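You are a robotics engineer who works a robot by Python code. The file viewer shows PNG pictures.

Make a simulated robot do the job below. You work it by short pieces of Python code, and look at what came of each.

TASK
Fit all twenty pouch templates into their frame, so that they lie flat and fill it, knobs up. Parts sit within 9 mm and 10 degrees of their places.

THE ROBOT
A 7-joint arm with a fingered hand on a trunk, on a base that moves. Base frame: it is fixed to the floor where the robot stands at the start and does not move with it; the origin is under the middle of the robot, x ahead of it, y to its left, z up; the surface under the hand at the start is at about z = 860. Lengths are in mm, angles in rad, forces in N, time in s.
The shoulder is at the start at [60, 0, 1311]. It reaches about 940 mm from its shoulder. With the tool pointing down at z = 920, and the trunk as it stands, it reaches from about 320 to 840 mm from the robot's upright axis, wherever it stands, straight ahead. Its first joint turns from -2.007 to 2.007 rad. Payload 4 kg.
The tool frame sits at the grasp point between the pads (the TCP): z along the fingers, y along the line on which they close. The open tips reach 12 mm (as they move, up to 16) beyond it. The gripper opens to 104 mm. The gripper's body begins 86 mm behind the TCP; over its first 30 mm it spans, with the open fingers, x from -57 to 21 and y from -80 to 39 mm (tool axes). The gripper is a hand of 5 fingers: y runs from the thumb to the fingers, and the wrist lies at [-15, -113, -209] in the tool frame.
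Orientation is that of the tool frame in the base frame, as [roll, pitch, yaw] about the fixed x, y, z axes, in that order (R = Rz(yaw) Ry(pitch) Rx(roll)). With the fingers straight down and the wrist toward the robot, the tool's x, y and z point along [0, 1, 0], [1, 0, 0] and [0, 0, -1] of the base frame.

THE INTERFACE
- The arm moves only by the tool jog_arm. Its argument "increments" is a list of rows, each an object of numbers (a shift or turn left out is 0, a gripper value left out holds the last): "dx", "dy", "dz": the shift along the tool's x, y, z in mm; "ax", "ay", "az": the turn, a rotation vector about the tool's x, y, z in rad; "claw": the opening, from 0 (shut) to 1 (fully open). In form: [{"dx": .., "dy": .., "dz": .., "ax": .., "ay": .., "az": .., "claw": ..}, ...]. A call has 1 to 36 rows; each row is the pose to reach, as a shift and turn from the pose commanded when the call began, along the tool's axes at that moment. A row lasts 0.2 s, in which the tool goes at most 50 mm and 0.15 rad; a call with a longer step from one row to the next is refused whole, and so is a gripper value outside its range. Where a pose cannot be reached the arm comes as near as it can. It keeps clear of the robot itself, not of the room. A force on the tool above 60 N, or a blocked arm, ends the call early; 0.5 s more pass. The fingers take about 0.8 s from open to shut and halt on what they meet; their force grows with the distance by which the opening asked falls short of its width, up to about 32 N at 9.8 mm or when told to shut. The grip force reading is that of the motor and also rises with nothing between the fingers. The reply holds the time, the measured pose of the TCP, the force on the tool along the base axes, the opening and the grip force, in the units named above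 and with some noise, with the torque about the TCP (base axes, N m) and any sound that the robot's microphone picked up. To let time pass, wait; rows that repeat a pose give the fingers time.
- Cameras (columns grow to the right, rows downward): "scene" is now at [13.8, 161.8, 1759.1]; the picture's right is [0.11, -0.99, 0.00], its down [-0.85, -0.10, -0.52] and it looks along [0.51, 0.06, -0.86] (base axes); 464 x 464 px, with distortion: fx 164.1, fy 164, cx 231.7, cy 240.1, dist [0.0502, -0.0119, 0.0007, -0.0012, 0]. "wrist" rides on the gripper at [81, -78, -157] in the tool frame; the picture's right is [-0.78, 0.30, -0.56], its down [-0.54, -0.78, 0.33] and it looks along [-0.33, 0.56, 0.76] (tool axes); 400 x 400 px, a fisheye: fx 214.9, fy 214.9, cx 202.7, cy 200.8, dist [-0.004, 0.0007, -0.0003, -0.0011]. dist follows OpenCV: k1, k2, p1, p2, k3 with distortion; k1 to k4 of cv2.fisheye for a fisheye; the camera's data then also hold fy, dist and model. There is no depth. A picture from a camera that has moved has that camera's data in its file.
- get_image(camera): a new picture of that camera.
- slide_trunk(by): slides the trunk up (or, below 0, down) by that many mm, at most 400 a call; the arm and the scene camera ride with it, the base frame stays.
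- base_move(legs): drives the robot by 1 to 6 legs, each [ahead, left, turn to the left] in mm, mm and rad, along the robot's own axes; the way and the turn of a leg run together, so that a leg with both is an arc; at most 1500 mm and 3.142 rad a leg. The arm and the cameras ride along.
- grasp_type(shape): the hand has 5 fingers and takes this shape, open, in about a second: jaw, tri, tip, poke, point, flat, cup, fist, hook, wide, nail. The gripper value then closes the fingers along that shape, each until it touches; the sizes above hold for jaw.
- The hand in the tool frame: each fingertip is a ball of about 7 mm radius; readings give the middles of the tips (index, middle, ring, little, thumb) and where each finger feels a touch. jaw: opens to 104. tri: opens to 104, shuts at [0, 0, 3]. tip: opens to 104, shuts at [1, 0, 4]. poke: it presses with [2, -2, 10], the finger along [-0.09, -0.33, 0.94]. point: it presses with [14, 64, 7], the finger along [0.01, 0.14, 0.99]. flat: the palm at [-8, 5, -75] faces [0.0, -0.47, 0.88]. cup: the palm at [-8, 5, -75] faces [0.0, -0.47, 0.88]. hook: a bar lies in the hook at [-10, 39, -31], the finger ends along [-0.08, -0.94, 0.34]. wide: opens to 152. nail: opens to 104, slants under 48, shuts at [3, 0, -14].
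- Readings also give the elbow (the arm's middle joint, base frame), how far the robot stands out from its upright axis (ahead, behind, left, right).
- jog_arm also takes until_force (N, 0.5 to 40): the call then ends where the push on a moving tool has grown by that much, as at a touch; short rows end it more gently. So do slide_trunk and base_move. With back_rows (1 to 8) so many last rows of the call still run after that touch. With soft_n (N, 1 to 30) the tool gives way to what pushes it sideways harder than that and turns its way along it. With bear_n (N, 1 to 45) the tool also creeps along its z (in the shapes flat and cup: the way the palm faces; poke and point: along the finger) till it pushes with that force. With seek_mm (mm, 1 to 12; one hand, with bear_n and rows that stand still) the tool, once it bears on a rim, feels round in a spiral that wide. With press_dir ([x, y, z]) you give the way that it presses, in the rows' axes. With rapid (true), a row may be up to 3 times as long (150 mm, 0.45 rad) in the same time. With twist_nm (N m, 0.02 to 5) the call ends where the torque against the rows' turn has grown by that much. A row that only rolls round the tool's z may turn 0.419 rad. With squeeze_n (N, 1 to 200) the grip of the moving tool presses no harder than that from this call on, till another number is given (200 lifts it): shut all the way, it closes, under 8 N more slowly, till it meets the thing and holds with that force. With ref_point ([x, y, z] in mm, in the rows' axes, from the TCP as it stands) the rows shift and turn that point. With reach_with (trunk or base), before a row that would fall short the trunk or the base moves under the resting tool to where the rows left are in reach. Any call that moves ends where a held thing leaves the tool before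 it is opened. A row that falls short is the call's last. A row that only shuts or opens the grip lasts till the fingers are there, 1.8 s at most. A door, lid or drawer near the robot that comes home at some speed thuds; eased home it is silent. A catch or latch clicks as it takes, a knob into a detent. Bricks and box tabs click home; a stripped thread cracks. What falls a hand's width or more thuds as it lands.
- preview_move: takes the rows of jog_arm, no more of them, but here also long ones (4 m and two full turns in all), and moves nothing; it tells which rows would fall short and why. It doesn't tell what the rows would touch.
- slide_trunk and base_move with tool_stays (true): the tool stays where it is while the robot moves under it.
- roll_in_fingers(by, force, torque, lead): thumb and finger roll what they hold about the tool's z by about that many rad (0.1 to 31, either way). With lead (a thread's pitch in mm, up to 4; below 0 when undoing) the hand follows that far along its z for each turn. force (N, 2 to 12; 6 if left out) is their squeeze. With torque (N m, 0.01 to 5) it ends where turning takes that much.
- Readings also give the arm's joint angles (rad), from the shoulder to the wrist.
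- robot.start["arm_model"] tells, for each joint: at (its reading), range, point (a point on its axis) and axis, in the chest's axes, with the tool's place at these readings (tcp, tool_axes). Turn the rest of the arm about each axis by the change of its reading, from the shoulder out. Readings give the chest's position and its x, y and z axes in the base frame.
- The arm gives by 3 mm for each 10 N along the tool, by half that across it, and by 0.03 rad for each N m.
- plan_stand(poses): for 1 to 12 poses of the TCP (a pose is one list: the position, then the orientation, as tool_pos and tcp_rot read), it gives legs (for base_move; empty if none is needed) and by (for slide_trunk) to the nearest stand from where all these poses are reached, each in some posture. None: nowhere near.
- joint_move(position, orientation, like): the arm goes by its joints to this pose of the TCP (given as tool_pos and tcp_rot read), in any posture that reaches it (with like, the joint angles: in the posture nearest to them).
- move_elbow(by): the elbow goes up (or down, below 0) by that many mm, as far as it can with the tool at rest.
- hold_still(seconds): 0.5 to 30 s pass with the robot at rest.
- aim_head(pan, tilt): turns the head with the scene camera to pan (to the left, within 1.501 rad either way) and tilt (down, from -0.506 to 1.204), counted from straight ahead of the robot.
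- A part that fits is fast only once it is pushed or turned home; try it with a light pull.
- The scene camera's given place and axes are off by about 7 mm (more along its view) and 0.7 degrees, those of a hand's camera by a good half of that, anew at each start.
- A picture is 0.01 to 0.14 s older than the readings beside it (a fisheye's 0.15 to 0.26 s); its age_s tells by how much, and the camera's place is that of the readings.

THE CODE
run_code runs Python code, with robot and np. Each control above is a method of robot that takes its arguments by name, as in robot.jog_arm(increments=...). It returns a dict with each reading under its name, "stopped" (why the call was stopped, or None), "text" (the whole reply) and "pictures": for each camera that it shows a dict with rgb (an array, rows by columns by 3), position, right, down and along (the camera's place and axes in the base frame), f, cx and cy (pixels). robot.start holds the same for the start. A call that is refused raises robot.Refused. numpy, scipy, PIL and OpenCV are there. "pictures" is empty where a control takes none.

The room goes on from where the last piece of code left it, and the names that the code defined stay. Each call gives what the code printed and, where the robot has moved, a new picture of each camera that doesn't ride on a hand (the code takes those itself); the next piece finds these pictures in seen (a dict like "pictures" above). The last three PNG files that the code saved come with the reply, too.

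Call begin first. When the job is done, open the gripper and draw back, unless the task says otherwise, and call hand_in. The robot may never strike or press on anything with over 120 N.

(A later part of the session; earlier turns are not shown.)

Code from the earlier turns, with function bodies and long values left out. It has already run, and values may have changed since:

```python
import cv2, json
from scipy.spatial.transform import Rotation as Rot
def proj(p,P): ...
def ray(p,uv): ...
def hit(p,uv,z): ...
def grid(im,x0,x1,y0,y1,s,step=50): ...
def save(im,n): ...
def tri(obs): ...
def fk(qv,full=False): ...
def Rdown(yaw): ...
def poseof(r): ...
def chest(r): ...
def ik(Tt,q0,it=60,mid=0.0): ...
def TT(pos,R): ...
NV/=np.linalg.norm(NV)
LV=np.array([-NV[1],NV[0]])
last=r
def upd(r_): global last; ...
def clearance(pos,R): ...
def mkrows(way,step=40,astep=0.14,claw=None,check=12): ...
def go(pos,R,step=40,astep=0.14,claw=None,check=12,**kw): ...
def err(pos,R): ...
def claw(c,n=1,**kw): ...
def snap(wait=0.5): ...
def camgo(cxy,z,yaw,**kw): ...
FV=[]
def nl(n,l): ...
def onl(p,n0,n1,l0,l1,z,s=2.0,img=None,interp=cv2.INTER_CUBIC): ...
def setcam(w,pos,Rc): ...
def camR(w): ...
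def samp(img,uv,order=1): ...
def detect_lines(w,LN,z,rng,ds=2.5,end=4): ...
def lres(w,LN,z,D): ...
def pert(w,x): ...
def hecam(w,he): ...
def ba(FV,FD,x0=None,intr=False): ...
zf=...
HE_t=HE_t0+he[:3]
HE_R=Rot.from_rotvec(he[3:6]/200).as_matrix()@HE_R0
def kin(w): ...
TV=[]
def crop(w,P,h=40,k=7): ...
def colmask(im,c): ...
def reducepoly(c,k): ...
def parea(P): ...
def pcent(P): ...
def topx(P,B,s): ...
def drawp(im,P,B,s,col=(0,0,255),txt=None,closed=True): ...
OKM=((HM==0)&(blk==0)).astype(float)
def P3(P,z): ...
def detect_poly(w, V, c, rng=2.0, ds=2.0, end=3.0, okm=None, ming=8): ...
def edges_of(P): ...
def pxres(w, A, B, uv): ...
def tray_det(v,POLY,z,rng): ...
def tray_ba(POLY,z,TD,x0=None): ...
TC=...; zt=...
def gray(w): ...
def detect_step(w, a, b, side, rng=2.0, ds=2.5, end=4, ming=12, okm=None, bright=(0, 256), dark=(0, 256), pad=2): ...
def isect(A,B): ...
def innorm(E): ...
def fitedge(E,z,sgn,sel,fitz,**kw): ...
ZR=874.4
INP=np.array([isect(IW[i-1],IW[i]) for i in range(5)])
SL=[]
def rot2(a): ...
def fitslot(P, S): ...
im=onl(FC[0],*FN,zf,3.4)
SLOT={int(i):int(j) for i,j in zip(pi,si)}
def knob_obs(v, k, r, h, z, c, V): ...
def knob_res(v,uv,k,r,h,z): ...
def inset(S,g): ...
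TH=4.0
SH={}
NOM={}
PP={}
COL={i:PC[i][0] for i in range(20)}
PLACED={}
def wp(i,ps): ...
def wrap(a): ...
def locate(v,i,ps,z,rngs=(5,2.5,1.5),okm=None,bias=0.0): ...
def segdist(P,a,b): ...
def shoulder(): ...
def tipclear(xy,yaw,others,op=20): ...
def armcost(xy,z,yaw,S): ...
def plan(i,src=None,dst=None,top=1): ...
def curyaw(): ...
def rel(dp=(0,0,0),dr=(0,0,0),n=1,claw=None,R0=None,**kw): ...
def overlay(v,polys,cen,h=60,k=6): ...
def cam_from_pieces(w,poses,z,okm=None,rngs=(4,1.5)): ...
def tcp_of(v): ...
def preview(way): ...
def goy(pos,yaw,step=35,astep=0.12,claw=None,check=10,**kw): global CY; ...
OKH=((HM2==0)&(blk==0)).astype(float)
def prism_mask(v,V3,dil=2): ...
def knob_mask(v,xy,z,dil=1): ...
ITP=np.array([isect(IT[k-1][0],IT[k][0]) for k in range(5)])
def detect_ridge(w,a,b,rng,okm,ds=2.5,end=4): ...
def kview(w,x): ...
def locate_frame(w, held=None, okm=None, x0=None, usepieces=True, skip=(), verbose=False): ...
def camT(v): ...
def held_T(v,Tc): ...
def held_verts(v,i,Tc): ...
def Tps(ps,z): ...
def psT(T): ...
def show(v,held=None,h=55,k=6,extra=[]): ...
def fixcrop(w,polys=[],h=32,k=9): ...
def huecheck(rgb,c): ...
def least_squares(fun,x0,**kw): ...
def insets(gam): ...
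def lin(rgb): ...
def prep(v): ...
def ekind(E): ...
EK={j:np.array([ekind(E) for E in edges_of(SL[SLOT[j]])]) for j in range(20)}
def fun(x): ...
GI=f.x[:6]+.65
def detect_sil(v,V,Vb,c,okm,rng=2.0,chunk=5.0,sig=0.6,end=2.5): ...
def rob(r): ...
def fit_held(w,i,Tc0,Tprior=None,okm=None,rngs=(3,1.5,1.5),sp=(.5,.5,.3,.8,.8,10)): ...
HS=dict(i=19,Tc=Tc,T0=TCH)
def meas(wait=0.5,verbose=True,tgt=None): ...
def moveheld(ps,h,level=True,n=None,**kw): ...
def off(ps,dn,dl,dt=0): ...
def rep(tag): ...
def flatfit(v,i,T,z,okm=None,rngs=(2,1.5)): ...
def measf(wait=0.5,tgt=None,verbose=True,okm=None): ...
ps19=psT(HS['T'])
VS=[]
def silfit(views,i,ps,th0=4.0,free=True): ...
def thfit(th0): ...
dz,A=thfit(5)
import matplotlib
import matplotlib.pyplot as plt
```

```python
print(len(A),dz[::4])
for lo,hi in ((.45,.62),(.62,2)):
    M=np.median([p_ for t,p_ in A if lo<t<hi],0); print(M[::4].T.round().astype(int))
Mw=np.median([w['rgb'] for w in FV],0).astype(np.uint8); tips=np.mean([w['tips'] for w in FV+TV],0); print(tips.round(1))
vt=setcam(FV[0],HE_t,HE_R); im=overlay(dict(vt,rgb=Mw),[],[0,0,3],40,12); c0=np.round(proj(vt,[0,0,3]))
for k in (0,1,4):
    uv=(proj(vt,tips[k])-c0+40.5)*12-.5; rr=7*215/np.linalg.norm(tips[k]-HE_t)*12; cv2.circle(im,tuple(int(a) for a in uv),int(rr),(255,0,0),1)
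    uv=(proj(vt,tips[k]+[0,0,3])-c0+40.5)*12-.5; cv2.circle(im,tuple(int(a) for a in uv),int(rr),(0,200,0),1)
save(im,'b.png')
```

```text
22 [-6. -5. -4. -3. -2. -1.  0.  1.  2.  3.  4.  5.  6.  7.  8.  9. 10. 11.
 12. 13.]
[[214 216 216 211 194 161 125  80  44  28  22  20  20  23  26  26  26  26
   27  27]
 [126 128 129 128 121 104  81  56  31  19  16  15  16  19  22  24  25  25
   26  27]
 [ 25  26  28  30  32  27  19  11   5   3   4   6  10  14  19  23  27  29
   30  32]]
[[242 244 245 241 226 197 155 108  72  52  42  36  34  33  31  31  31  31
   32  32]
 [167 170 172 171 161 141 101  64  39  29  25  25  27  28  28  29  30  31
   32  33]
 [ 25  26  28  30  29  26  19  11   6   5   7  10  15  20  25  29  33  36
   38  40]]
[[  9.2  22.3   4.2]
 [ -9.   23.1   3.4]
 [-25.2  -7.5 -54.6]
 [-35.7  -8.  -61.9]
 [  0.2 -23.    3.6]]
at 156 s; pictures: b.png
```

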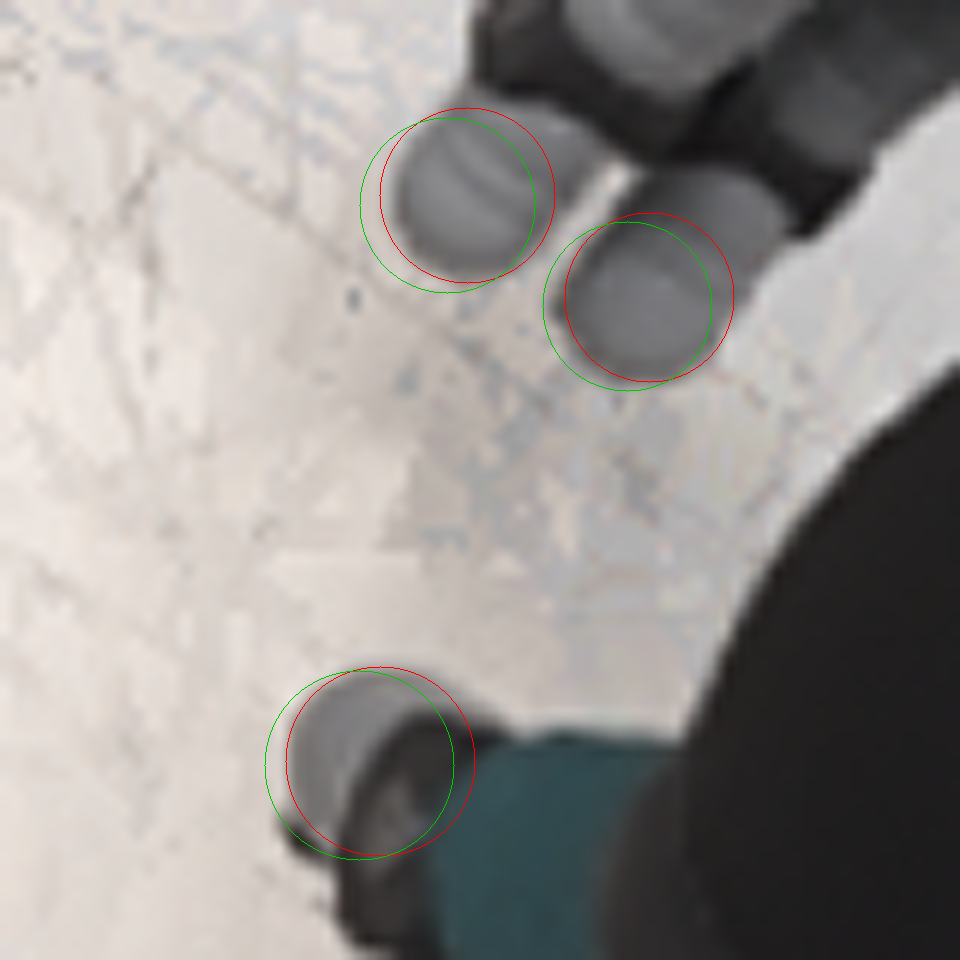

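```python
TH=5.9
for v in VS:
    Tc,hi=flatfit(v,19,Tps(ps19,zf+TH),zf+TH,OKM); d=psT(held_T(v,Tc))-NOM[19]; print('n %.2f l %.2f th %.2f'%(d[:2]@NV,d[:2]@LV,np.degrees(d[2])),hi['n'],hi['x'][-1])
PLACED[19]=off(NOM[19],-4.85,2.8,-2)
def meas(wait=0.5,verbose=True,tgt=None):
    i=HS['i']; w=prep(snap(wait))
    Tc,hi=fit_held(w,i,HS['Tc'],HS['T0'],sp=(.35,.35,1.2,.8,.8,10)); HS['Tc']=Tc
    v,fi=locate_frame(w,(i,Tc)); T=held_T(v,Tc); HS['v']=v; HS['T']=T; HS['hi']=hi; HS['fi']=fi
    d=psT(T)-(NOM[i] if tgt is None else tgt)
    if verbose: print('off n %.2f l %.2f th %.2f h %.2f'%(d[:2]@NV,d[:2]@LV,np.degrees(wrap(d[2])),T[2,3]-zf-TH),'F',np.round(last['mean force'],1),'w',last['width'],'| hand',hi.get('x'),hi['n'],'| cam',fi['x'][:3],fi['n'])
    return T
KOFF=np.array([-0.2,-0.2,0.]); GZ=14.8
yaw=np.radians(60)
goy([*PLACED[19][:2],912],yaw); w=prep(snap()); v,fi=locate_frame(w,usepieces=False); tp,tR=tcp_of(v)
tgt=np.r_[PLACED[19][:2],zf+TH+GZ]-Rdown(yaw)@KOFF
rel(tgt-tp,Rot.from_matrix(Rdown(yaw)@tR.T).as_rotvec(),n=3)
w=prep(snap()); v,fi=locate_frame(w,usepieces=False); print(tgt-tcp_of(v)[0],last['mean force'])
HS.update(i=19,Tc=np.linalg.inv(camT(v))@Tps(PLACED.pop(19),zf+TH))
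r=claw(0,1,squeeze_n=4); print(r['width'],r['finger_force'],r.get('touch')); measf()
rel((0,0,10),n=2); meas()
for k in range(8): rel(np.r_[nl(-1,1)*(-1)**k*3,0]); meas(1.0)
print(last['touch'],last['finger_force'])
save(show(HS['v'],(19,HS['Tc']),50,9),'a.png')
```

```text
n -4.73 l 3.06 th -1.91 [6, 0, 6, 3, 8] 0.1
n -4.92 l 2.98 th -2.15 [7, 3, 5, 3, 8] 0.1
n -3.96 l 1.96 th 1.96 [0, 0, 3, 3, 3] 0.1
n -4.75 l 3.11 th -1.88 [7, 2, 0, 3, 8] 0.1
n -4.80 l 3.00 th -1.73 [7, 3, 6, 3, 8] 0.2
[0.40718029 0.18290731 0.57601179] [-0.15, -0.16, 0.12]
5.9 2.9 [[4.7, 4.6, 3.8], [-5.0, 5.4, 3.2], None, None, [-0.2, -7.1, 3.7]]
flat n -4.82 l 3.53 th -1.26 in tool [ 0.7 -0.4 14.2] F [0.4, -0.1, -0.43] | [0, 0, 0, 3, 8] 0.01 [0.18, 0.2, 0.42] | cam [0.2, 1.0, -1.5, -0.3, -0.0, 0.2] [316, 151, 64, 0] [0.05, 0.06, 0.15]
off n -4.68 l 4.43 th -0.18 h 6.74 F [ 0.1 -0.4 -0. ] w 5.8 | hand [-0.1, 0.7, -2.9, 0.5, 0.1, 1.1, 0.2] [1, 0, 0, 3, 5] | cam [-1.0, 1.0, -1.0] [328, 154, 66, 0]
off n -6.73 l 6.50 th -0.79 h 10.72 F [ 0.3  0.  -0.1] w 7.3 | hand [0.3, 0.2, 0.0, 0.1, -0.1, 0.5, 0.0] [0, 0, 0, 3, 8] | cam [-0.8, 0.5, -0.9] [345, 155, 66, 0]
off n -4.68 l 3.28 th -1.73 h 11.82 F [-0.2  0.2 -0. ] w 7.3 | hand [0.1, -0.2, 1.2, -0.1, -0.0, -0.5, -0.0] [0, 0, 0, 3, 8] | cam [-0.2, 0.3, 0.1] [331, 154, 66, 0]
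off n -7.34 l 6.23 th -0.55 h 10.55 F [-0.3 -0.1 -0.2] w 7.3 | hand [0.3, 0.2, -0.2, 0.1, -0.1, 0.7, 0.1] [0, 0, 0, 3, 8] | cam [0.6, 1.1, -0.5] [345, 156, 66, 0]
off n -4.34 l 3.09 th -1.63 h 11.84 F [ 0.  0. -0.] w 7.3 | hand [0.1, -0.2, 1.1, -0.1, 0.0, -0.4, -0.0] [0, 0, 0, 3, 8] | cam [-0.9, 0.2, -0.9] [330, 154, 65, 0]
off n -7.78 l 6.69 th -1.49 h 10.62 F [ 0.3 -0.   0.1] w 6.0 | hand [-0.2, -0.1, 0.0, -0.1, 0.2, -0.2, -0.0] [0, 0, 0, 3, 8] | cam [-0.5, -0.9, -0.7] [344, 156, 66, 0]
off n -5.52 l 3.54 th -1.16 h 11.44 F [-0.2  0.3 -0.2] w 6.0 | hand [-0.3, -0.3, 0.8, -0.2, 0.2, 0.1, -0.1] [0, 0, 0, 3, 8] | cam [-0.8, 0.8, -0.5] [334, 154, 65, 0]
off n -7.74 l 6.63 th -1.44 h 10.61 F [-0.2  0.  -0.2] w 6.0 | hand [-0.2, -0.1, 0.0, -0.1, 0.2, -0.2, -0.0] [0, 0, 0, 3, 8] | cam [-0.4, 0.0, 0.0] [343, 156, 66, 0]
off n -4.86 l 3.23 th -0.67 h 11.50 F [ 0.2  0.3 -0.2] w 6.0 | hand [-0.1, -0.3, 1.0, -0.2, 0.1, 0.6, -0.1] [0, 0, 0, 3, 8] | cam [-0.0, 1.1, 0.7] [332, 154, 66, 0]
[[4.7, 4.9, 4.5], [-5.9, 4.9, 4.8], None, None, [0.5, -7.0, 2.5]] 4.0
at 177 s; pictures: scene, a.png
```

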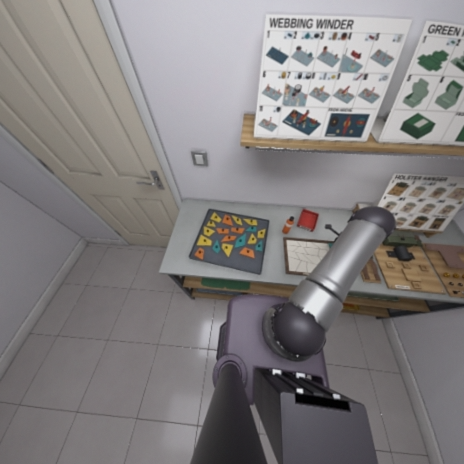

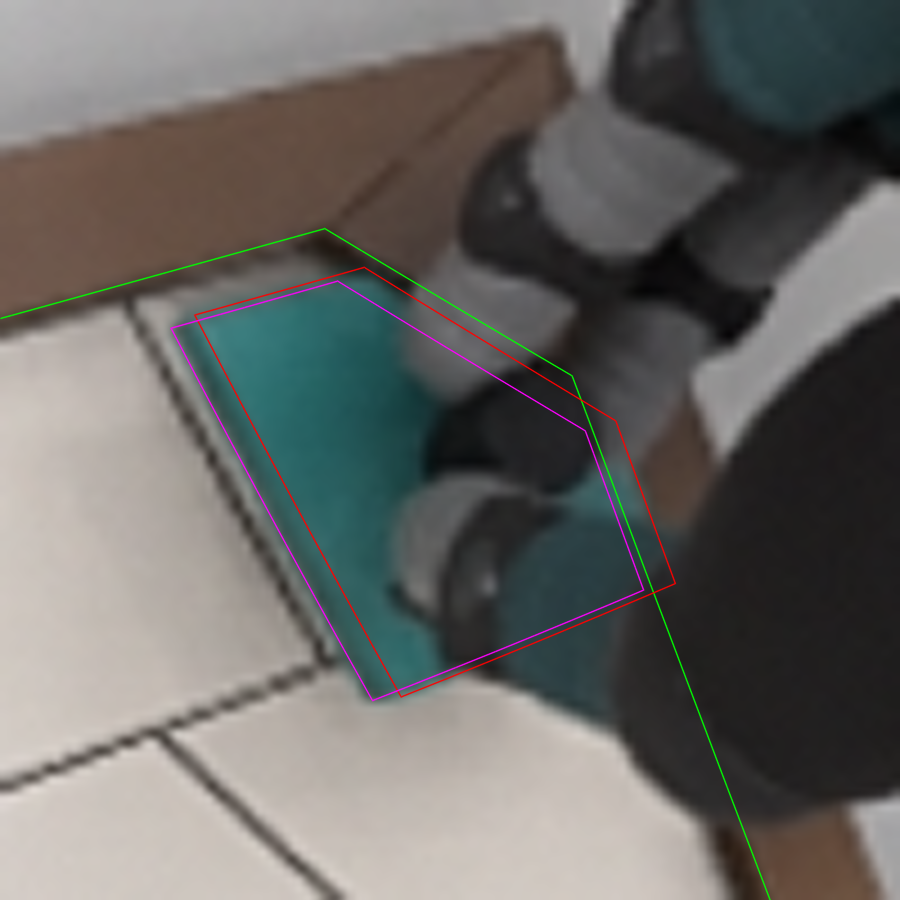

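```python
from scipy.optimize import linprog
ORDER=[19,3,5,4,13, 18,7,12,17,9, 1,8,2,11,10, 6,15,16,0,14]
CT=[]  # contacts: a, b (-1 wall), point, normal a->b, nominal gap
for a in range(20):
    for e,E in enumerate(edges_of(SL[SLOT[a]])):
        n_=-innorm(E); L=np.linalg.norm(E[1]-E[0]); t=(E[1]-E[0])/L
        if EK[a][e]>0:
            for pt in E: CT.append((a,-1,pt,n_,0.85))
            continue
        for b in range(a+1,20):
            for F in edges_of(SL[SLOT[b]]):
                if abs((F-E[0])@n_).max()<.05:
                    s=np.sort((F-E[0])@t); lo,hi=max(s[0],0),min(s[1],L)
                    if hi-lo>1:
                        for s_ in (lo,hi): CT.append((a,b,E[0]+s_*t,n_,2*GI[0]))
def jrow(j,pt,n_): r_=pt-NOM[j][:2]; return np.array([n_[0],n_[1],-r_[1]*n_[0]+r_[0]*n_[1]])
def dpose(j,ps): return np.r_[ps[:2]-NOM[j][:2],wrap(ps[2]-NOM[j][2])]
def gapof(c,poses):
    a,b,pt,n_,g=c; g=g-jrow(a,pt,n_)@dpose(a,poses[a])
    return g+(jrow(b,pt,n_)@dpose(b,poses[b]) if b>=0 else 0)
def want(a,b):
    if b<0: return (1.2,1.) if (SLOT[a]//5==3) else (0.65,3.)
    late=a if ORDER.index(a)>ORDER.index(b) else b; ra,rb=SLOT[a]//5,SLOT[b]//5
    if late==ORDER[-1]: return 2.6,1.
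    if ra==rb: return (2.8,.7) if ORDER.index(late)%5==4 else (1.2,2.)
    return (2.2,.7) if max(ra,rb)==3 else (1.2,2.)
def targets(fixed=None):
    fixed=PLACED if fixed is None else fixed; fr=[j for j in range(20) if j not in fixed]
    def poses(x): d=dict(fixed); d.update({j:NOM[j]+x[3*k:3*k+3]*[1,1,.02] for k,j in enumerate(fr)}); return d
    cs=[c for c in CT if c[0] in fr or c[1] in fr]; W=np.array([want(c[0],c[1]) for c in cs]); lo=np.array([.55 if c[1]<0 else .9 for c in cs])
    g0=np.array([gapof(c,poses(np.zeros(3*len(fr)))) for c in cs]); J=np.zeros((len(cs),3*len(fr)))
    for r_,(a,b,pt,n_,g) in enumerate(cs):
        if a in fr: k=fr.index(a); J[r_,3*k:3*k+3]-=jrow(a,pt,n_)*[1,1,.02]
        if b in fr: k=fr.index(b); J[r_,3*k:3*k+3]+=jrow(b,pt,n_)*[1,1,.02]
    f=least_squares(lambda x:np.r_[(g0+J@x-W[:,0])*W[:,1],np.minimum(g0+J@x-lo,0)*8,x*np.tile([.2,.2,2],len(fr))],np.zeros(3*len(fr)))
    return poses(f.x)
def gaps(i,ps):
    P_=dict(PLACED); P_[i]=ps; o={}
    for c in CT:
        if i in c[:2]:
            j=c[1] if c[0]==i else c[0]
            if j<0 or j in PLACED: o.setdefault(j,[]).append(round(float(gapof(c,P_)),1))
    return o
def approach(i,ps,lim=4.0):
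    P_=dict(PLACED); P_[i]=ps; G=[];Nn=[]
    for c in CT:
        if i in c[:2]:
            j=c[1] if c[0]==i else c[0]
            if j<0 or j in PLACED: G.append(gapof(c,P_)); Nn.append(c[3]*(-1 if c[0]==i else 1))
    G=np.array(G);Nn=np.array(Nn); gx=np.arange(-lim,lim+.01,.1); O=np.stack(np.meshgrid(gx,gx),-1).reshape(-1,2); O=O[np.linalg.norm(O,axis=1)<=lim]
    gg=G+O@Nn.T; sc=-np.log(np.exp(-2*np.minimum(gg,4)).sum(1))/2-0.04*np.linalg.norm(O,axis=1); k=np.argmax(sc)
    return np.r_[ps[:2]+O[k],ps[2]],gg[k].min()
TG=targets()
sav=dict(PLACED)
for j in ORDER:
    d=dpose(j,TG[j]); ap,g=approach(j,TG[j]); print(j,'n %.1f l %.1f th %.1f'%(d[:2]@NV,d[:2]@LV,np.degrees(d[2])),gaps(j,TG[j]),'entry clearance %.1f'%g); PLACED[j]=TG[j]
PLACED.clear(); PLACED.update(sav)
def obstdist(i,pts):
    d=np.min([segdist(pts,*E) for E in edges_of(INP)],0)
    for j,p_ in PLACED.items():
        if j!=i and np.linalg.norm(p_[:2]-pts.mean(0))<130: d=np.minimum(d,np.min([segdist(pts,*E) for E in edges_of(wp(j,p_))],0))
    return d
def floor_obs(v,i,ps,z,okm,rng,nb=True):
    V=P3(wp(i,ps),z); Vb=V-[0,0,TH]; ok=okm*(1-knob_mask(v,ps[:2],z))
    for j,p_ in PLACED.items():
        if j!=i and np.linalg.norm(p_[:2]-ps[:2])<130: ok=ok*(1-knob_mask(v,p_[:2],zf+TH))
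    E=edges_of(V[:,:2]); tanv=np.array([-(v['position'][:2]-e.mean(0))@innorm(e) for e in E])/(v['position'][2]-z)
    D1=detect_poly(v,V,COL[i],rng,ds=1.5,okm=ok,ming=3); D2=detect_sil(v,V,Vb,COL[i],ok,rng); out=[]
    def usetop(D,uv):
        e=D[:,0].astype(int); od=obstdist(i,hit(v,uv,z)[:,:2]) if nb else np.full(len(D),99.)
        return (od<3.0)|((tanv[e]>.2)&nb)|((tanv[e]>0)&(od<6))
    if len(D1): m=usetop(D1,D1[:,1:3]); out.append(np.c_[D1[m,0],np.zeros(m.sum()),D1[m,1:3],np.full(m.sum(),.36)])
    if len(D2):
        uv=D2[:,2:4].copy(); b=D2[:,1]>.5
        if b.any(): uv[b]=proj(v,hit(v,uv[b],z-TH)+[0,0,TH])
        out.append(D2[~usetop(D2,uv)])
    return np.vstack(out) if out else np.zeros((0,5))
def floor_fit(views,i,ps,z,okm,rngs=(2.2,1.2),nb=True,sp=(3,3,.1)):
    x=np.r_[ps,0.]; x0=x.copy()
    for it,rng in enumerate(rngs):
        Ds=[floor_obs(v,i,x[:3],z,okm,rng,nb) for v in views]
        if sum(map(len,Ds))<5: return ps,dict(n=0,sd=[9,9,9],res=9)
        def raw(x):
            V=P3(wp(i,x),z); o=[]
            for v,D in zip(views,Ds):
                if not len(D): continue
                e=D[:,0].astype(int); e2=(e+1)%len(V); dz=D[:,1:2]*[0,0,TH]; o.append((pxres(v,V[e]-dz,V[e2]-dz,D[:,2:4])-x[3])/D[:,4])
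            return np.concatenate(o)
        for sc in ((3,1) if it==0 else (1,)):
            f=least_squares(lambda x:np.r_[rob(raw(x)/sc)*sc,(x-x0)/(*sp,.12)],x); x=f.x
    sd=np.sqrt(np.diag(np.linalg.inv(f.jac.T@f.jac)))[:3]*[1,1,57.3]
    return x[:3],dict(n=np.bincount(np.concatenate([D[:,0] for D in Ds]).astype(int),minlength=len(SH[i])).tolist(),sd=sd.round(2).tolist(),res=round(float(np.median(abs(raw(x)))),2),b=round(float(x[3]),2))
def fmt(i,ps,ref=None): d=ps-(NOM[i] if ref is None else ref); return 'n %.2f l %.2f th %.2f'%(d[:2]@NV,d[:2]@LV,np.degrees(wrap(d[2])))
for v in VS: p_,inf=floor_fit([v],19,ps19,zf+TH,OKM); print(fmt(19,p_),inf)
```

```text
19 n 0.2 l -0.2 th -0.0 {-1: [0.7, 0.7, 0.6, 0.6, 0.7, 0.7]} entry clearance 3.4
3 n 0.2 l -0.7 th -0.0 {19: [1.2, 1.2], -1: [0.7, 0.6]} entry clearance 3.9
5 n 0.2 l 0.2 th -0.0 {-1: [0.7, 0.6, 0.6, 0.6]} entry clearance 3.4
4 n 0.2 l 0.8 th -0.0 {-1: [0.6, 0.6], 5: [1.1, 1.2]} entry clearance 2.8
13 n 0.2 l 0.1 th -0.0 {3: [2.2, 2.2], 4: [2.4, 2.4], -1: [0.7, 0.7]} entry clearance 4.0
18 n 0.6 l -0.2 th -0.0 {3: [1.2, 1.2], -1: [0.6, 0.6], 19: [1.2, 1.2]} entry clearance 3.6
7 n 0.7 l 0.2 th 0.0 {5: [1.2, 1.2], -1: [0.6, 0.6]} entry clearance 3.6
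12 n 0.7 l 0.9 th -0.0 {4: [1.2, 1.2], 5: [1.2, 1.2], 7: [1.2, 1.2]} entry clearance 4.0
17 n 0.7 l 1.4 th -0.0 {4: [1.2, 1.2], 12: [1.2, 1.2], 13: [1.2, 1.2]} entry clearance 3.1
9 n 0.6 l 0.6 th 0.0 {3: [1.3, 1.2], 18: [2.4, 2.4], 13: [1.2, 1.2], 17: [2.4, 2.5]} entry clearance 3.9
1 n 1.1 l -0.2 th -0.0 {-1: [0.6, 0.6], 9: [1.2, 1.2], 18: [1.2, 1.2]} entry clearance 3.7
8 n 1.1 l 0.2 th -0.0 {7: [1.2, 1.2], 12: [1.2, 1.2], -1: [0.7, 0.6]} entry clearance 3.3
2 n 1.2 l 0.8 th -0.0 {12: [1.2, 1.2], 8: [1.2, 1.2]} entry clearance 3.0
11 n 1.2 l 1.5 th -0.0 {2: [1.2, 1.2], 9: [1.2, 1.2], 12: [1.2, 1.2], 17: [1.2, 1.2]} entry clearance 2.3
10 n 1.1 l 0.6 th -0.0 {1: [2.4, 2.4], 9: [1.2, 1.2], 11: [2.5, 2.5]} entry clearance 2.8
6 n 0.4 l 0.3 th 0.0 {1: [2.4, 2.4], -1: [1.3, 1.3, 1.2, 1.2], 10: [2.2, 2.2]} entry clearance 2.0
15 n 0.3 l -0.1 th -0.0 {6: [1.2, 1.2], 10: [2.2, 2.2], 11: [2.2, 2.2], -1: [1.2, 1.2]} entry clearance 1.9
16 n 0.3 l -0.8 th -0.0 {2: [2.2, 2.2], 11: [2.1, 2.1], 15: [1.2, 1.2], -1: [1.1, 1.1]} entry clearance 1.8
0 n 0.3 l -1.3 th -0.0 {-1: [1.1, 1.1], 16: [1.2, 1.2], 2: [2.1, 2.1]} entry clearance 2.0
14 n 0.2 l -0.2 th -0.0 {0: [2.5, 2.5], 2: [2.5, 2.5], 8: [2.5, 2.5], -1: [1.0, 1.0, 1.1, 1.0]} entry clearance 1.5
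n -4.89 l 2.49 th -1.40 {'n': [5, 0, 6, 10, 24], 'sd': [0.09, 0.1, 0.35], 'res': 0.32, 'b': -0.07}
n -4.99 l 2.83 th -2.05 {'n': [7, 3, 3, 3, 26], 'sd': [0.09, 0.08, 0.27], 'res': 0.17, 'b': 0.06}
n -4.51 l 2.36 th 0.16 {'n': [0, 0, 2, 3, 10], 'sd': [0.41, 0.29, 1.25], 'res': 0.5, 'b': 0.11}
n -4.82 l 2.91 th -1.98 {'n': [7, 2, 0, 3, 26], 'sd': [0.1, 0.08, 0.27], 'res': 0.16, 'b': 0.03}
n -4.79 l 2.97 th -1.80 {'n': [7, 3, 2, 3, 8], 'sd': [0.1, 0.1, 0.31], 'res': 0.3, 'b': 0.17}
at 177 s; pictures: none, as the robot has not moved
```

```python
def verr(i,a,b): return np.linalg.norm(wp(i,a)-wp(i,b),axis=1).max()
def measf(tgt=None,force_floor=False,okm=None,zfloor=None,verbose=True):
    i=HS['i']; w=prep(snap()); v,fi=locate_frame(w,(i,HS['Tc']),okm=okm); T=held_T(v,HS['Tc']); z0=zf+TH if zfloor is None else zfloor
    Fz=last['mean force'][2]; h=T[2,3]-z0; z=z0 if (force_floor or Fz>0.9 or h<0.15) else T[2,3]
    ps,hi=floor_fit([v],i,psT(T),z,OKH if okm is None else okm,nb=zfloor is None,sp=(1.5,1.5,.06)); T=Tps(ps,z); Tc=np.linalg.inv(camT(v))@T
    HS.update(Tc=Tc,T0=Tc,v=v,T=T,hi=hi,fi=fi,h=h)
    if verbose: print('floor',fmt(i,ps,tgt),'h %.1f'%h,'tool',(TT(HE_t,HE_R)@Tc)[:3,3].round(1),'F',np.round(last['mean force'],1),hi['n'],hi['sd'],hi['res'],'| cam',fi['x'][:3],fi['n'],fi['sd'][:2])
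    return ps
def hover(i,tgt,h=9.5,maxit=4):
    ap,cl=approach(i,tgt); HS['ap']=ap; print('entry',fmt(i,ap,tgt),'clear %.1f'%cl)
    for k in range(maxit+1):
        T=meas(tgt=ap)
        if k==maxit or (verr(i,psT(T),ap)<max(.55,.33*cl) and abs(T[2,3]-zf-TH-h)<2.5): break
        moveheld(ap,h)
def descend(d=14):
    r_=rel((0,0,-d),n=int(d),until_force=2.0) ; return r_
def slide(i,tgt,tol=0.4,maxit=6):
    ps=psT(HS['T'])
    for k in range(maxit):
        F=np.array(last['mean force'])
        if verr(i,ps,tgt)<tol and HS['T'][2,3]-zf-TH<0.6: return True
        if np.hypot(F[0],F[1])>3 and k>0: print('side force'); return False
        moveheld(tgt,max(F[2]-.6,0)*.3,level=False,n=max(1,int(verr(i,ps,tgt)/1.5))); ps=measf(tgt)
    return verr(i,ps,tgt)<tol
_upd=upd
def upd(r_):
    global last
    last=r_
    if r_['stopped'] and 'as much as was asked' not in r_['stopped']: print('STOPPED:',r_['stopped'])
    return r_
i=19; tgt=targets()[i]
hover(i,tgt); r=descend(); print(r['stopped'] is not None); measf(tgt,True)
print(slide(i,tgt))
save(show(HS['v'],(i,HS['Tc']),50,9),'a.png')
```

```text
entry n -2.86 l 2.77 th 0.00 clear 3.4
off n -2.11 l 0.64 th -0.65 h 11.54 F [0.2 0.1 0.1] w 6.0 | hand [-0.1, -0.3, 1.1, -0.2, 0.0, 0.6, -0.0] [0, 0, 0, 3, 8] | cam [-0.0, 1.1, 0.7] [330, 154, 66, 0]
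off n 0.10 l 0.13 th -0.12 h 10.30 F [-0.2 -0.  -0.3] w 7.1 | hand [-0.3, -0.3, 0.9, -0.3, 0.3, 0.6, -0.1] [0, 0, 0, 3, 8] | cam [-0.2, 0.6, -0.2] [323, 153, 64, 0]
True
floor n -2.22 l 2.89 th -4.06 h 0.4 tool [ 1.2  0.  13.8] F [0.2 0.1 1.2] [1, 0, 0, 4, 26] [0.22, 0.19, 0.38] 0.23 | cam [1.2, 0.6, -0.1] [315, 149, 63, 0] [0.05, 0.06]
floor n -0.88 l 0.47 th 1.54 h 0.4 tool [ 1.  -0.5 13.8] F [ 0.1 -0.1  0.4] [0, 0, 1, 10, 26] [0.15, 0.19, 0.37] 0.26 | cam [-0.5, -0.4, -1.4] [303, 140, 59, 0] [0.05, 0.06]
floor n -0.82 l 0.13 th -0.13 h 0.6 tool [ 0.3 -1.  13.8] F [-0.1 -0.1  0.7] [1, 0, 1, 10, 26] [0.13, 0.15, 0.37] 0.25 | cam [-0.2, -0.3, -0.2] [302, 143, 59, 0] [0.05, 0.06]
floor n -0.19 l -0.57 th -0.38 h 0.3 tool [ 0.2 -0.9 14.1] F [-1.   0.1  2.2] [1, 0, 1, 10, 26] [0.15, 0.18, 0.38] 0.24 | cam [-0.9, 0.4, 0.3] [298, 141, 60, 0] [0.05, 0.06]
floor n 0.01 l -0.44 th -0.11 h -0.1 tool [ 0.4 -0.8 13.9] F [-0.2  0.   2.7] [0, 0, 1, 10, 26] [0.15, 0.18, 0.37] 0.23 | cam [-0.8, 0.4, 0.3] [298, 139, 59, 0] [0.05, 0.06]
floor n 0.57 l 0.17 th -0.23 h 0.1 tool [ 0.4 -0.9 14. ] F [-1.   0.4  1.4] [0, 0, 1, 10, 26] [0.15, 0.18, 0.37] 0.22 | cam [-0.4, 0.1, 0.3] [300, 140, 59, 0] [0.05, 0.06]
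floor n 0.43 l 0.32 th -0.43 h 0.1 tool [ 0.6 -0.7 14.2] F [-0.2  0.2  0.2] [0, 0, 1, 10, 26] [0.15, 0.18, 0.38] 0.31 | cam [-0.6, 0.1, 0.4] [300, 140, 59, 0] [0.05, 0.06]
False
at 188 s; pictures: scene, a.png
```

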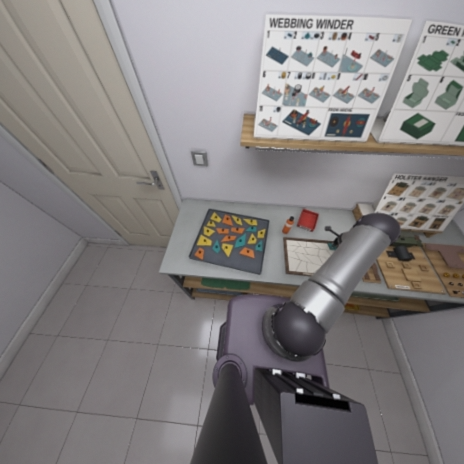

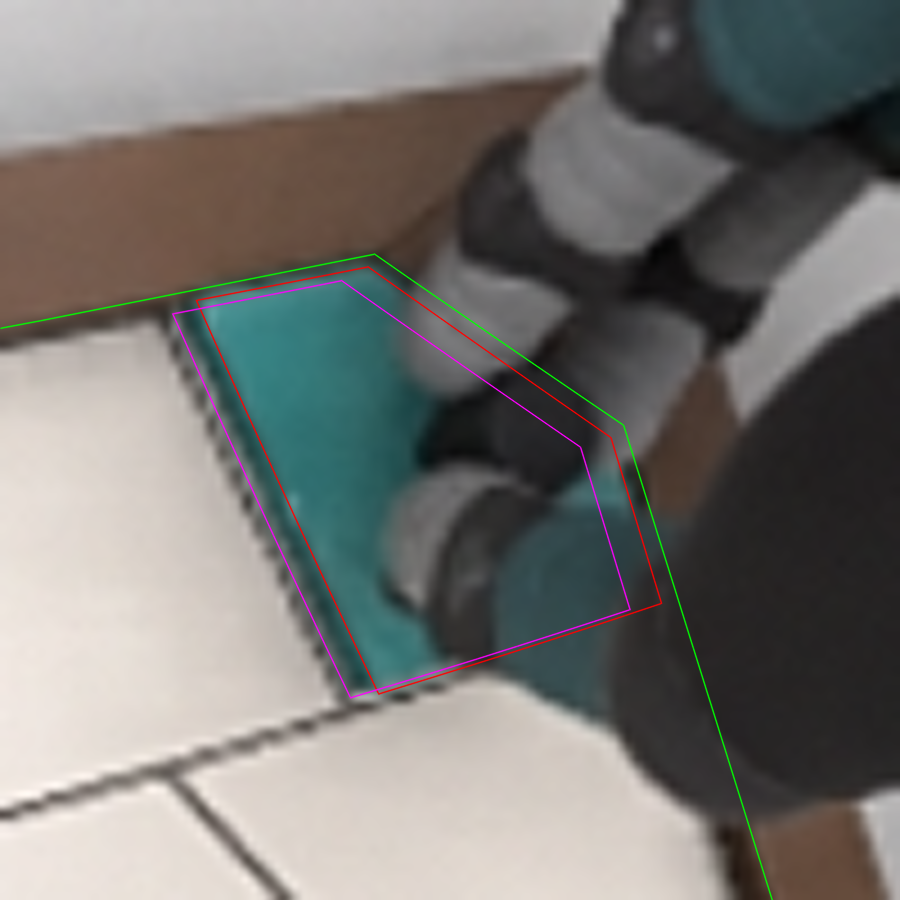

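```python
def resurvey(v,only=None,maxd=190,verbose=True,okm=None):
    okm=OKM if okm is None else okm; out={}
    for j in (PLACED if only is None else only):
        if np.linalg.norm(v['position'][:2]-PLACED[j][:2])>maxd: continue
        p_,inf=floor_fit([v],j,PLACED[j],zf+TH,okm); 
        if inf['n']!=0 and max(inf['sd'][:2])<.25 and inf['sd'][2]<.45 and np.count_nonzero(np.array(inf['n'])>=4)>=3: out[j]=(p_,inf)
    return out
def release(i,tgt):
    ps=psT(HS['T']); claw(0.2); claw(0.27); PLACED[i]=ps; PP.pop(i,None); rel((0,0,30),n=3); claw(0.3)
    R=poseof(last)[1]; rel(-(R@np.array([30,-25,0.])),n=2)
    w=prep(snap()); v,fi=locate_frame(w,skip=(i,)); p_,inf=floor_fit([v],i,ps,zf+TH,OKM); PLACED[i]=p_
    print('released',i,fmt(i,p_,tgt),'(held:',fmt(i,ps,tgt)+')',inf,gaps(i,p_))
    for j,(q_,inf) in resurvey(v).items():
        if j!=i and verr(j,q_,PLACED[j])>.6: print('  moved?',j,fmt(j,q_,PLACED[j]),inf)
    HS['vr']=v; return v
v=release(i,tgt)
def showp(v,cen,h=70,k=6): return overlay(v,[(P3(ITP,ZR),(0,255,0))]+[(P3(wp(j,p_),zf+TH),(0,0,255)) for j,p_ in PLACED.items()],[*cen[:2],zf+TH],h,k)
save(showp(v,tgt,50,9),'a.png')
```

```text
released 19 n -0.27 l -0.13 th -1.71 (held: n 0.43 l 0.32 th -0.43) {'n': [5, 10, 7, 10, 26], 'sd': [0.14, 0.1, 0.33], 'res': 0.36, 'b': 0.04} {-1: [1.2, 0.6, 1.2, 0.2, 0.9, 0.2]}
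at 194 s; pictures: scene, a.png
```

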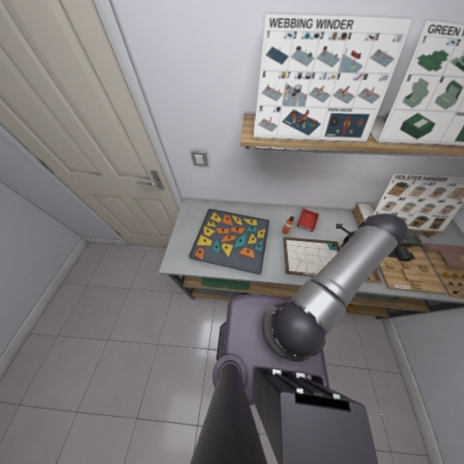

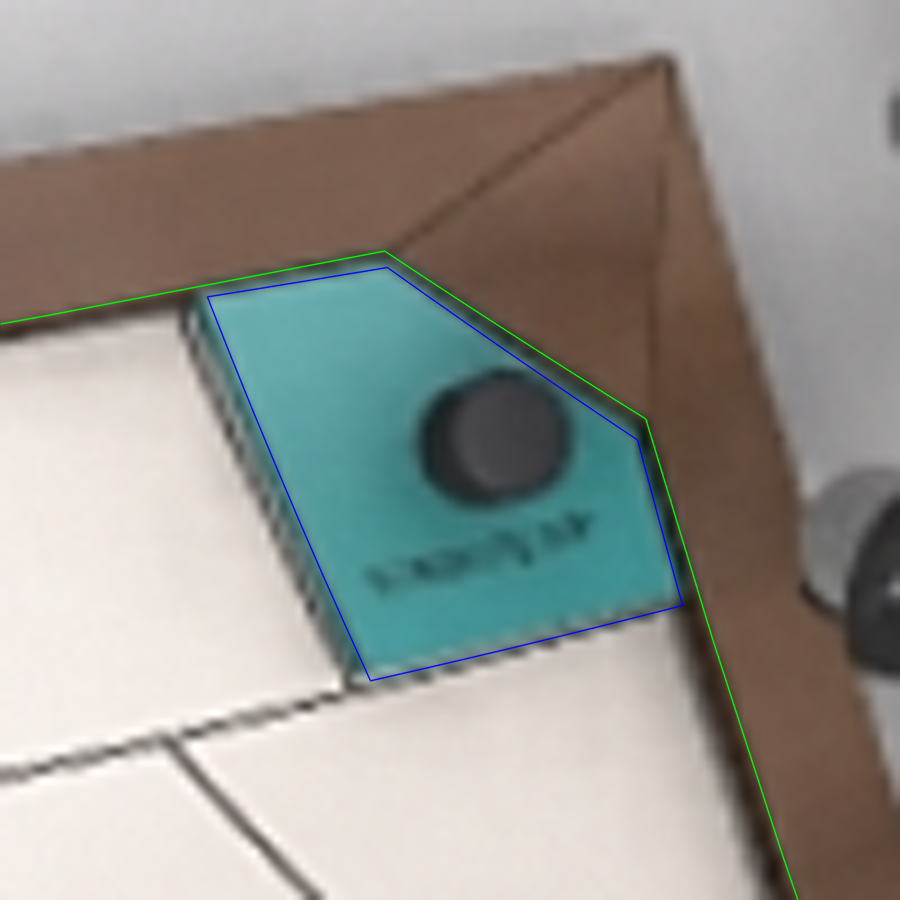

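```python
def pathok(pts):
    S=shoulder(); cm=99;dm=0
    for (a,ya),(b,yb) in zip(pts[:-1],pts[1:]):
        for t in np.linspace(0,1,15):
            p_=a+(b-a)*t; d,_,c=armcost(p_[:2],p_[2],ya+(yb-ya)*t,S); cm=min(cm,c); dm=max(dm,d)
    return cm,dm
def travel(pos,yaw,z=945):
    p0=poseof(last)[0]; y0=curyaw(); pos=np.array(pos,float); a=np.r_[p0[:2],max(z,p0[2])]; b=np.r_[pos[:2],z]; best=None
    opts=[[]]+[[(np.r_[nl(n,l),z],y0+(yaw-y0)*t)] for n in (640,580,520) for l in (-100,60,200) for t in (.3,.5,.7)]
    for o in opts:
        pts=[(a,y0)]+o+[(b,yaw)]; c,d=pathok(pts); L=sum(np.linalg.norm(u[0]-v_[0]) for u,v_ in zip(pts[:-1],pts[1:]))
        ce=min(pathok([pts[0]]*2)[0],pathok([pts[-1]]*2)[0],55); de=max(pathok([pts[0]]*2)[1],pathok([pts[-1]]*2)[1],660)
        cost=L+30*len(o)+20*max(ce-c,0)+20*max(d-de,0)
        if best is None or cost<best[0]: best=(cost,pts,c,d)
    for p_,y_ in best[1]:
        if np.linalg.norm(p_-poseof(last)[0])>3 or abs(y_-curyaw())>.03: goy(p_,y_)
    goy(pos,yaw)
def pick(i,yaw,sq=4):
    claw(0.3); travel([*PP[i][:2],910],yaw)
    oth={j:PP[j] for j in PP}
    for k in range(3):
        w=prep(snap()); v,x,n_=cam_from_pieces(w,oth,zt); ps,info=locate(v,i,PP[i],zt,rngs=(4,2,1.5))
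        if ps is None: raise Exception('piece not found')
        tp,tR=tcp_of(v); tg=np.r_[ps[:2],zt+GZ]-Rdown(yaw)@KOFF; d=tg-tp
        if k==0: print('found',i,fmt(i,ps,PP[i]),info,x.round(1),n_)
        if k>0 and np.linalg.norm(d[:2])<.9 and abs(d[2])<.9: break
        if k==2: break
        rel(d,Rot.from_matrix(Rdown(yaw)@tR.T).as_rotvec(),n=3 if k==0 else 1)
    print('at knob',d.round(1),'F',last['mean force']); r_=claw(0,1,squeeze_n=sq)
    w=prep(snap()); v,x,n_=cam_from_pieces(w,{j:PP[j] for j in PP if j!=i},zt,OKH)
    if n_<60: v=kview(w,HS.get('xl',x)*0)
    p2,hi=floor_fit([v],i,ps,zt,OKH,rngs=(3,1.5),nb=False); Tc=np.linalg.inv(camT(v))@Tps(p2,zt); HS.update(i=i,Tc=Tc,T0=Tc,vg=v)
    print('gripped w',last['width'],'f',last['finger_force'],'touch',[t is not None for t in last.get('touch',[])],fmt(i,p2,ps),hi,'tool',(TT(HE_t,HE_R)@Tc)[:3,3].round(1))
    if not 3<last['width']<11: raise Exception('odd grip')
    rel((0,0,10),n=2); w=prep(snap()); Tc2,hi=fit_held(w,i,Tc,Tc,sp=(.35,.35,1.,.8,.8,10)); HS['Tc']=Tc2; print('lifted',hi); rel((0,0,50),n=3); PP.pop(i)
def carry(i,yaw):
    tgt=targets()[i]; ap,cl=approach(i,tgt); Th=TT(HE_t,HE_R)@HS['Tc']
    y=psT(Tps(ap,0)@np.linalg.inv(Th))[2]; y=yaw+wrap(y-yaw); travel([*ap[:2],zf+TH+GZ+28],y); return tgt
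i=3; pl=plan(i,dst=targets()[i])[0]; print(pl)
pick(i,np.radians(pl[1])); tgt=carry(i,np.radians(pl[2])); hover(i,tgt)
save(np.hstack([overlay(HS['vg'],[(held_verts(HS['vg'],i,HS['T0']),(255,0,0))],tcp_of(HS['vg'])[0]-[0,0,14],65,5),show(HS['v'],(i,HS['Tc']),65,5)]),'a.png')
```

```text
(np.float64(0.01), 90, 91, [600.0, -23.0, 80.0], [575.0, 21.0, 140.0], 18, 34)
found 3 n 0.04 l -0.06 th -0.19 {'n': [7, 13, 56, 40], 'res': 0.08, 'bias': 0.02} [-0.5  0.5 -1.3  0.2  0.2  0. ] 762
at knob [0.1 0.1 0.4] F [-0.43, -0.31, 0.21]
gripped w 3.9 f 3.5 touch [True, True, False, False, True] n 0.36 l -0.23 th -0.21 {'n': [1, 0, 10, 12], 'sd': [0.13, 0.37, 0.18], 'res': 0.21, 'b': -0.04} tool [-1.   0.2 14.6]
lifted {'x': [-0.0, -0.0, -0.5, -0.1, 0.3, -0.4, -0.1], 'n': [1, 0, 10, 12], 'res': 0.04, 'sd': [0.26, 0.25, 0.4]}
entry n -3.16 l 2.44 th 0.00 clear 3.7
off n -0.26 l -1.02 th -1.31 h 28.68 F [-0.2 -0.5 -0.3] w 3.8 | hand [0.1, -0.2, 0.3, -0.3, 0.6, -1.9, -0.1] [1, 0, 10, 12] | cam [-1.1, -0.1, 0.5] [514, 130, 119, 0]
off n 0.18 l -0.02 th -1.81 h 10.05 F [ 0.   0.1 -0.1] w 4.6 | hand [-0.0, -0.2, 0.5, -0.2, 0.3, -3.5, -0.0] [1, 0, 10, 12] | cam [0.9, -0.4, -0.7] [460, 146, 114, 0]
off n 0.30 l 0.23 th 2.85 h 8.79 F [-0.1 -0.3  0.2] w 3.8 | hand [-0.0, -0.1, 0.5, -0.1, 1.0, -0.9, -0.0] [1, 0, 10, 12] | cam [-1.1, -0.5, -0.3] [454, 147, 114, 0]
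off n -1.18 l -1.19 th -0.67 h 9.24 F [-0.3 -0.5  0.1] w 3.8 | hand [-0.1, -0.5, 0.2, -0.6, 0.2, -1.5, -0.2] [1, 0, 10, 12] | cam [0.3, 0.1, 0.4] [451, 145, 114, 0]
off n 0.60 l 0.91 th -0.03 h 9.25 F [ 0.   0.  -0.1] w 3.8 | hand [-0.1, -0.4, 0.3, -0.5, 0.3, -1.4, -0.1] [1, 0, 10, 12] | cam [0.1, 0.3, -0.7] [459, 144, 114, 0]
at 222 s; pictures: scene, a.png
```

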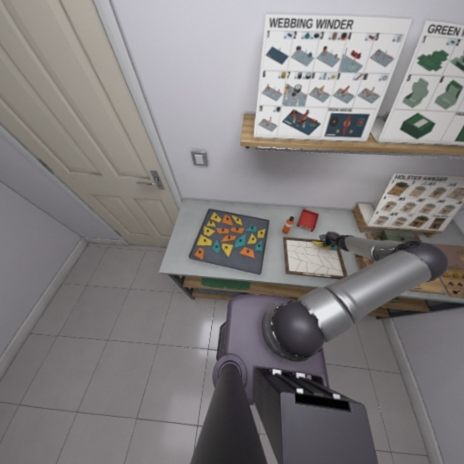

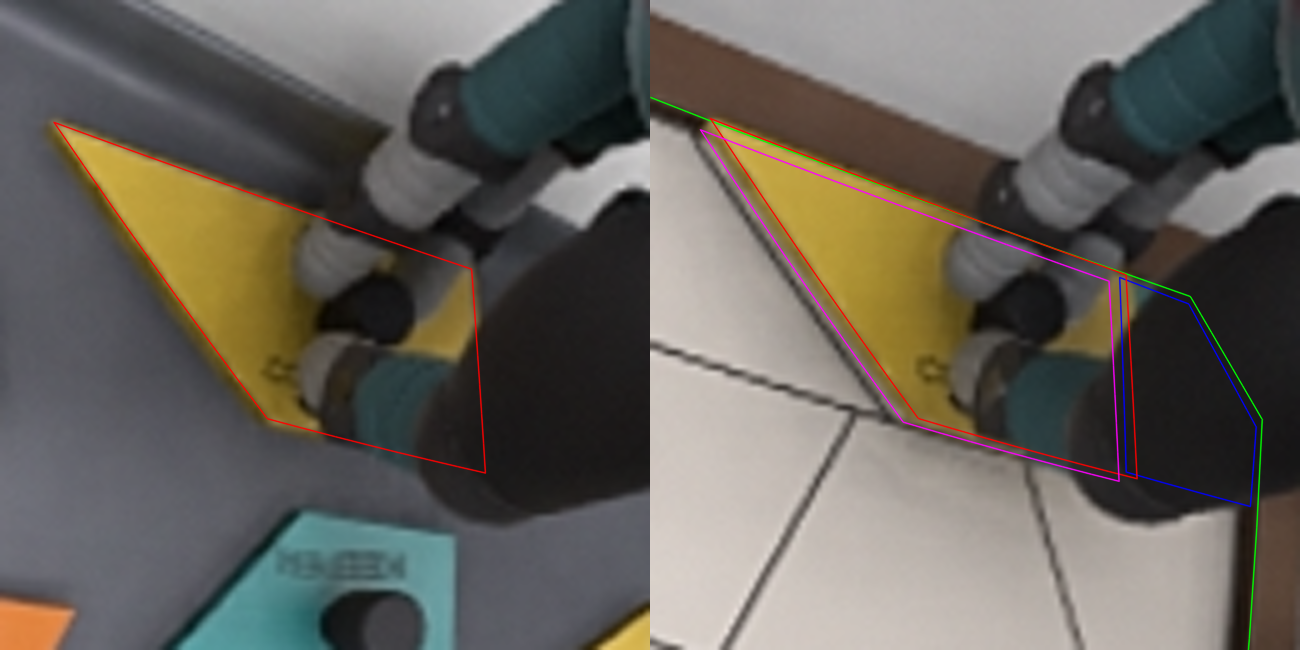

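```python
moveheld(off(NOM[3],-70,50),8,n=5); meas()
def trial(tag,n=8,move=True):
    o=[]
    for k in range(n):
        if move: rel(np.r_[nl(-1,1)*(-1)**k*2,0],(0,0,0.02*(-1)**(k//2)))
        w=prep(snap(0.5 if move else 1.0)); Tc,hi=fit_held(w,HS['i'],HS['Tc'],HS['T0'],sp=(.35,.35,1.2,.8,.8,10)); HS['Tc']=Tc
        o.append([hi['x'][5],hi['x'][2],last['width'],last['finger_force']])
    print(tag); print(np.array(o).T)
trial('still',6,False); trial('move')
claw(0.025,1,squeeze_n=200); print(last['width'],last['finger_force'])
trial('fixed still',4,False); trial('fixed move')
```

```text
off n -69.30 l 50.30 th 0.37 h 8.73 F [-0.1  0.  -0.4] w 3.8 | hand [0.1, -0.2, 0.7, -0.2, 0.5, -1.2, -0.1] [1, 0, 10, 12] | cam [1.3, -0.6, -0.3] [456, 278, 167, 0]
still
[[-1.2 -2.1 -2.1 -2.1 -2.1 -0. ]
 [ 0.7  0.9  0.9  0.8  1.   0.9]
 [ 3.8  3.8  3.8  3.8  3.8  3.6]
 [ 4.4  4.   4.5  3.9  3.8  3.9]]
move
[[ 0.  -2.9 -2.8 -2.9 -2.1 -2.  -2.1 -2.1]
 [ 1.   0.3  0.4  0.3  0.3  0.4  0.4  0.3]
 [ 3.6  2.6  2.6  2.9  2.9  2.9  2.9  2.9]
 [ 4.   3.8  3.8  3.7  4.2  3.9  3.6  4.4]]
0.9 0.1
fixed still
[[-3.6  0.  -0.3 -3.5]
 [-0.2 -0.5  0.4  0. ]
 [ 4.1  0.   2.1  3. ]
 [ 0.1  0.1  0.   0.1]]
fixed move
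[[-4.5 -3.  -5.5 -5.4 -4.6 -4.6 -6.8 -7. ]
 [ 0.4  0.7  0.5  0.4  0.4  0.2  0.6  0.5]
 [ 3.8  1.1  2.7  4.1  4.1  4.5  4.9  4.9]
 [ 0.1  0.   4.6  4.1  4.1  4.7  5.3  4.8]]
at 255 s; pictures: scene
```

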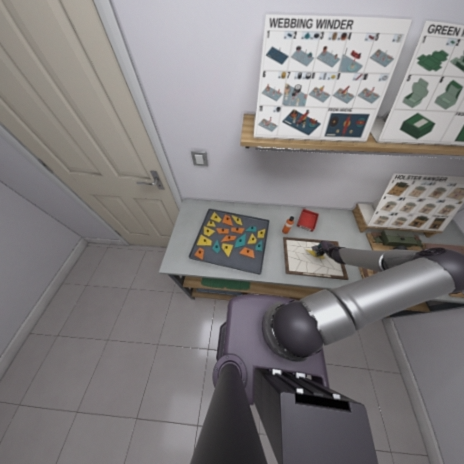

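```python
claw(0,1,squeeze_n=4); meas(); descend(); measf(None,True)
ps=psT(HS['T']); claw(0.27); PLACED[3]=ps; rel((0,0,40),n=3)
def regrip(i,yaw,sq,koff=KOFF,gz=GZ,op=0.3):
    claw(op); goy([*PLACED[i][:2],zf+TH+gz+25],yaw); w=prep(snap()); v,fi=locate_frame(w,skip=(i,)); ps,inf=floor_fit([v],i,PLACED[i],zf+TH,OKM); PLACED[i]=ps
    for k in range(2):
        tp,tR=tcp_of(v); d=np.r_[ps[:2],zf+TH+gz]-Rdown(yaw)@koff-tp
        if k and abs(d).max()<.6: break
        rel(d,Rot.from_matrix(Rdown(yaw)@tR.T).as_rotvec(),n=3 if k==0 else 1); w=prep(snap()); v,fi=locate_frame(w,skip=(i,))
    HS.update(i=i,Tc=np.linalg.inv(camT(v))@Tps(PLACED.pop(i),zf+TH))
    r_=claw(0,1,squeeze_n=sq); print(r_['width'],r_['finger_force'],r_.get('touch')); return measf(None,True)
upd(robot.grasp_type(shape='tip'))
regrip(3,np.radians(90),6,np.array([0.3,-.5,0]))
rel((0,0,8),n=2); meas()
trial('still',8,False); trial('move',10)
save(show(HS['v'],(i,HS['Tc']),65,7),'a.png')
```

```text
off n -69.95 l 49.67 th -6.35 h 9.04 F [-0.  -0.5 -0. ] w 4.5 | hand [-0.0, -0.2, 0.8, 0.0, 0.7, -8.0, -0.0] [2, 0, 9, 12] | cam [0.1, -0.3, -0.8] [460, 279, 168, 0]
floor n -69.75 l 50.48 th -7.68 h -0.9 tool [-1.   0.4 12.8] F [ 0.2 -0.2  0.7] [2, 0, 9, 39] [0.12, 0.28, 0.18] 0.22 | cam [0.1, -0.1, 0.4] [455, 271, 159, 0] [0.03, 0.03]
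12.6 6.1 [[0.8, 6.3, 3.9], None, None, None, [0.1, -8.1, 2.5]]
floor n -70.49 l 49.99 th -6.20 h -0.0 tool [ 0.2 -1.1 14.4] F [0.  0.3 0.4] [4, 0, 10, 39] [0.1, 0.25, 0.17] 0.23 | cam [-0.0, -0.8, -0.2] [458, 265, 260, 0] [0.03, 0.03]
off n -71.07 l 50.24 th -6.31 h 8.03 F [ 0.6  0.1 -0.3] w 12.2 | hand [-0.2, -0.1, 0.3, 0.0, 0.4, -0.1, 0.1] [2, 0, 10, 12] | cam [0.0, -1.3, -0.4] [461, 274, 271, 0]
still
[[-0.1 -0.1 -0.1 -0.1 -0.2 -2.6 -2.6 -1.4]
 [ 0.3  0.3  0.3  0.3  0.3  0.2  0.2  0.4]
 [12.2 12.2 12.2 12.2 12.  12.  12.  12. ]
 [ 5.9  5.8  6.1  6.   6.   5.8  6.   6.1]]
move
[[-1.4 -1.4 -1.3 -1.4 -1.3 -1.4 -1.3 -1.4  2.7  2.8]
 [ 0.3  0.3  0.3  0.3  0.4  0.3  0.4  0.3  0.8  0.8]
 [12.  12.  12.  12.  12.  12.  12.  12.  11.7 11.7]
 [ 6.   6.   6.   6.1  5.6  5.6  6.1  6.1  5.8  6.2]]
at 293 s; pictures: scene, a.png
```

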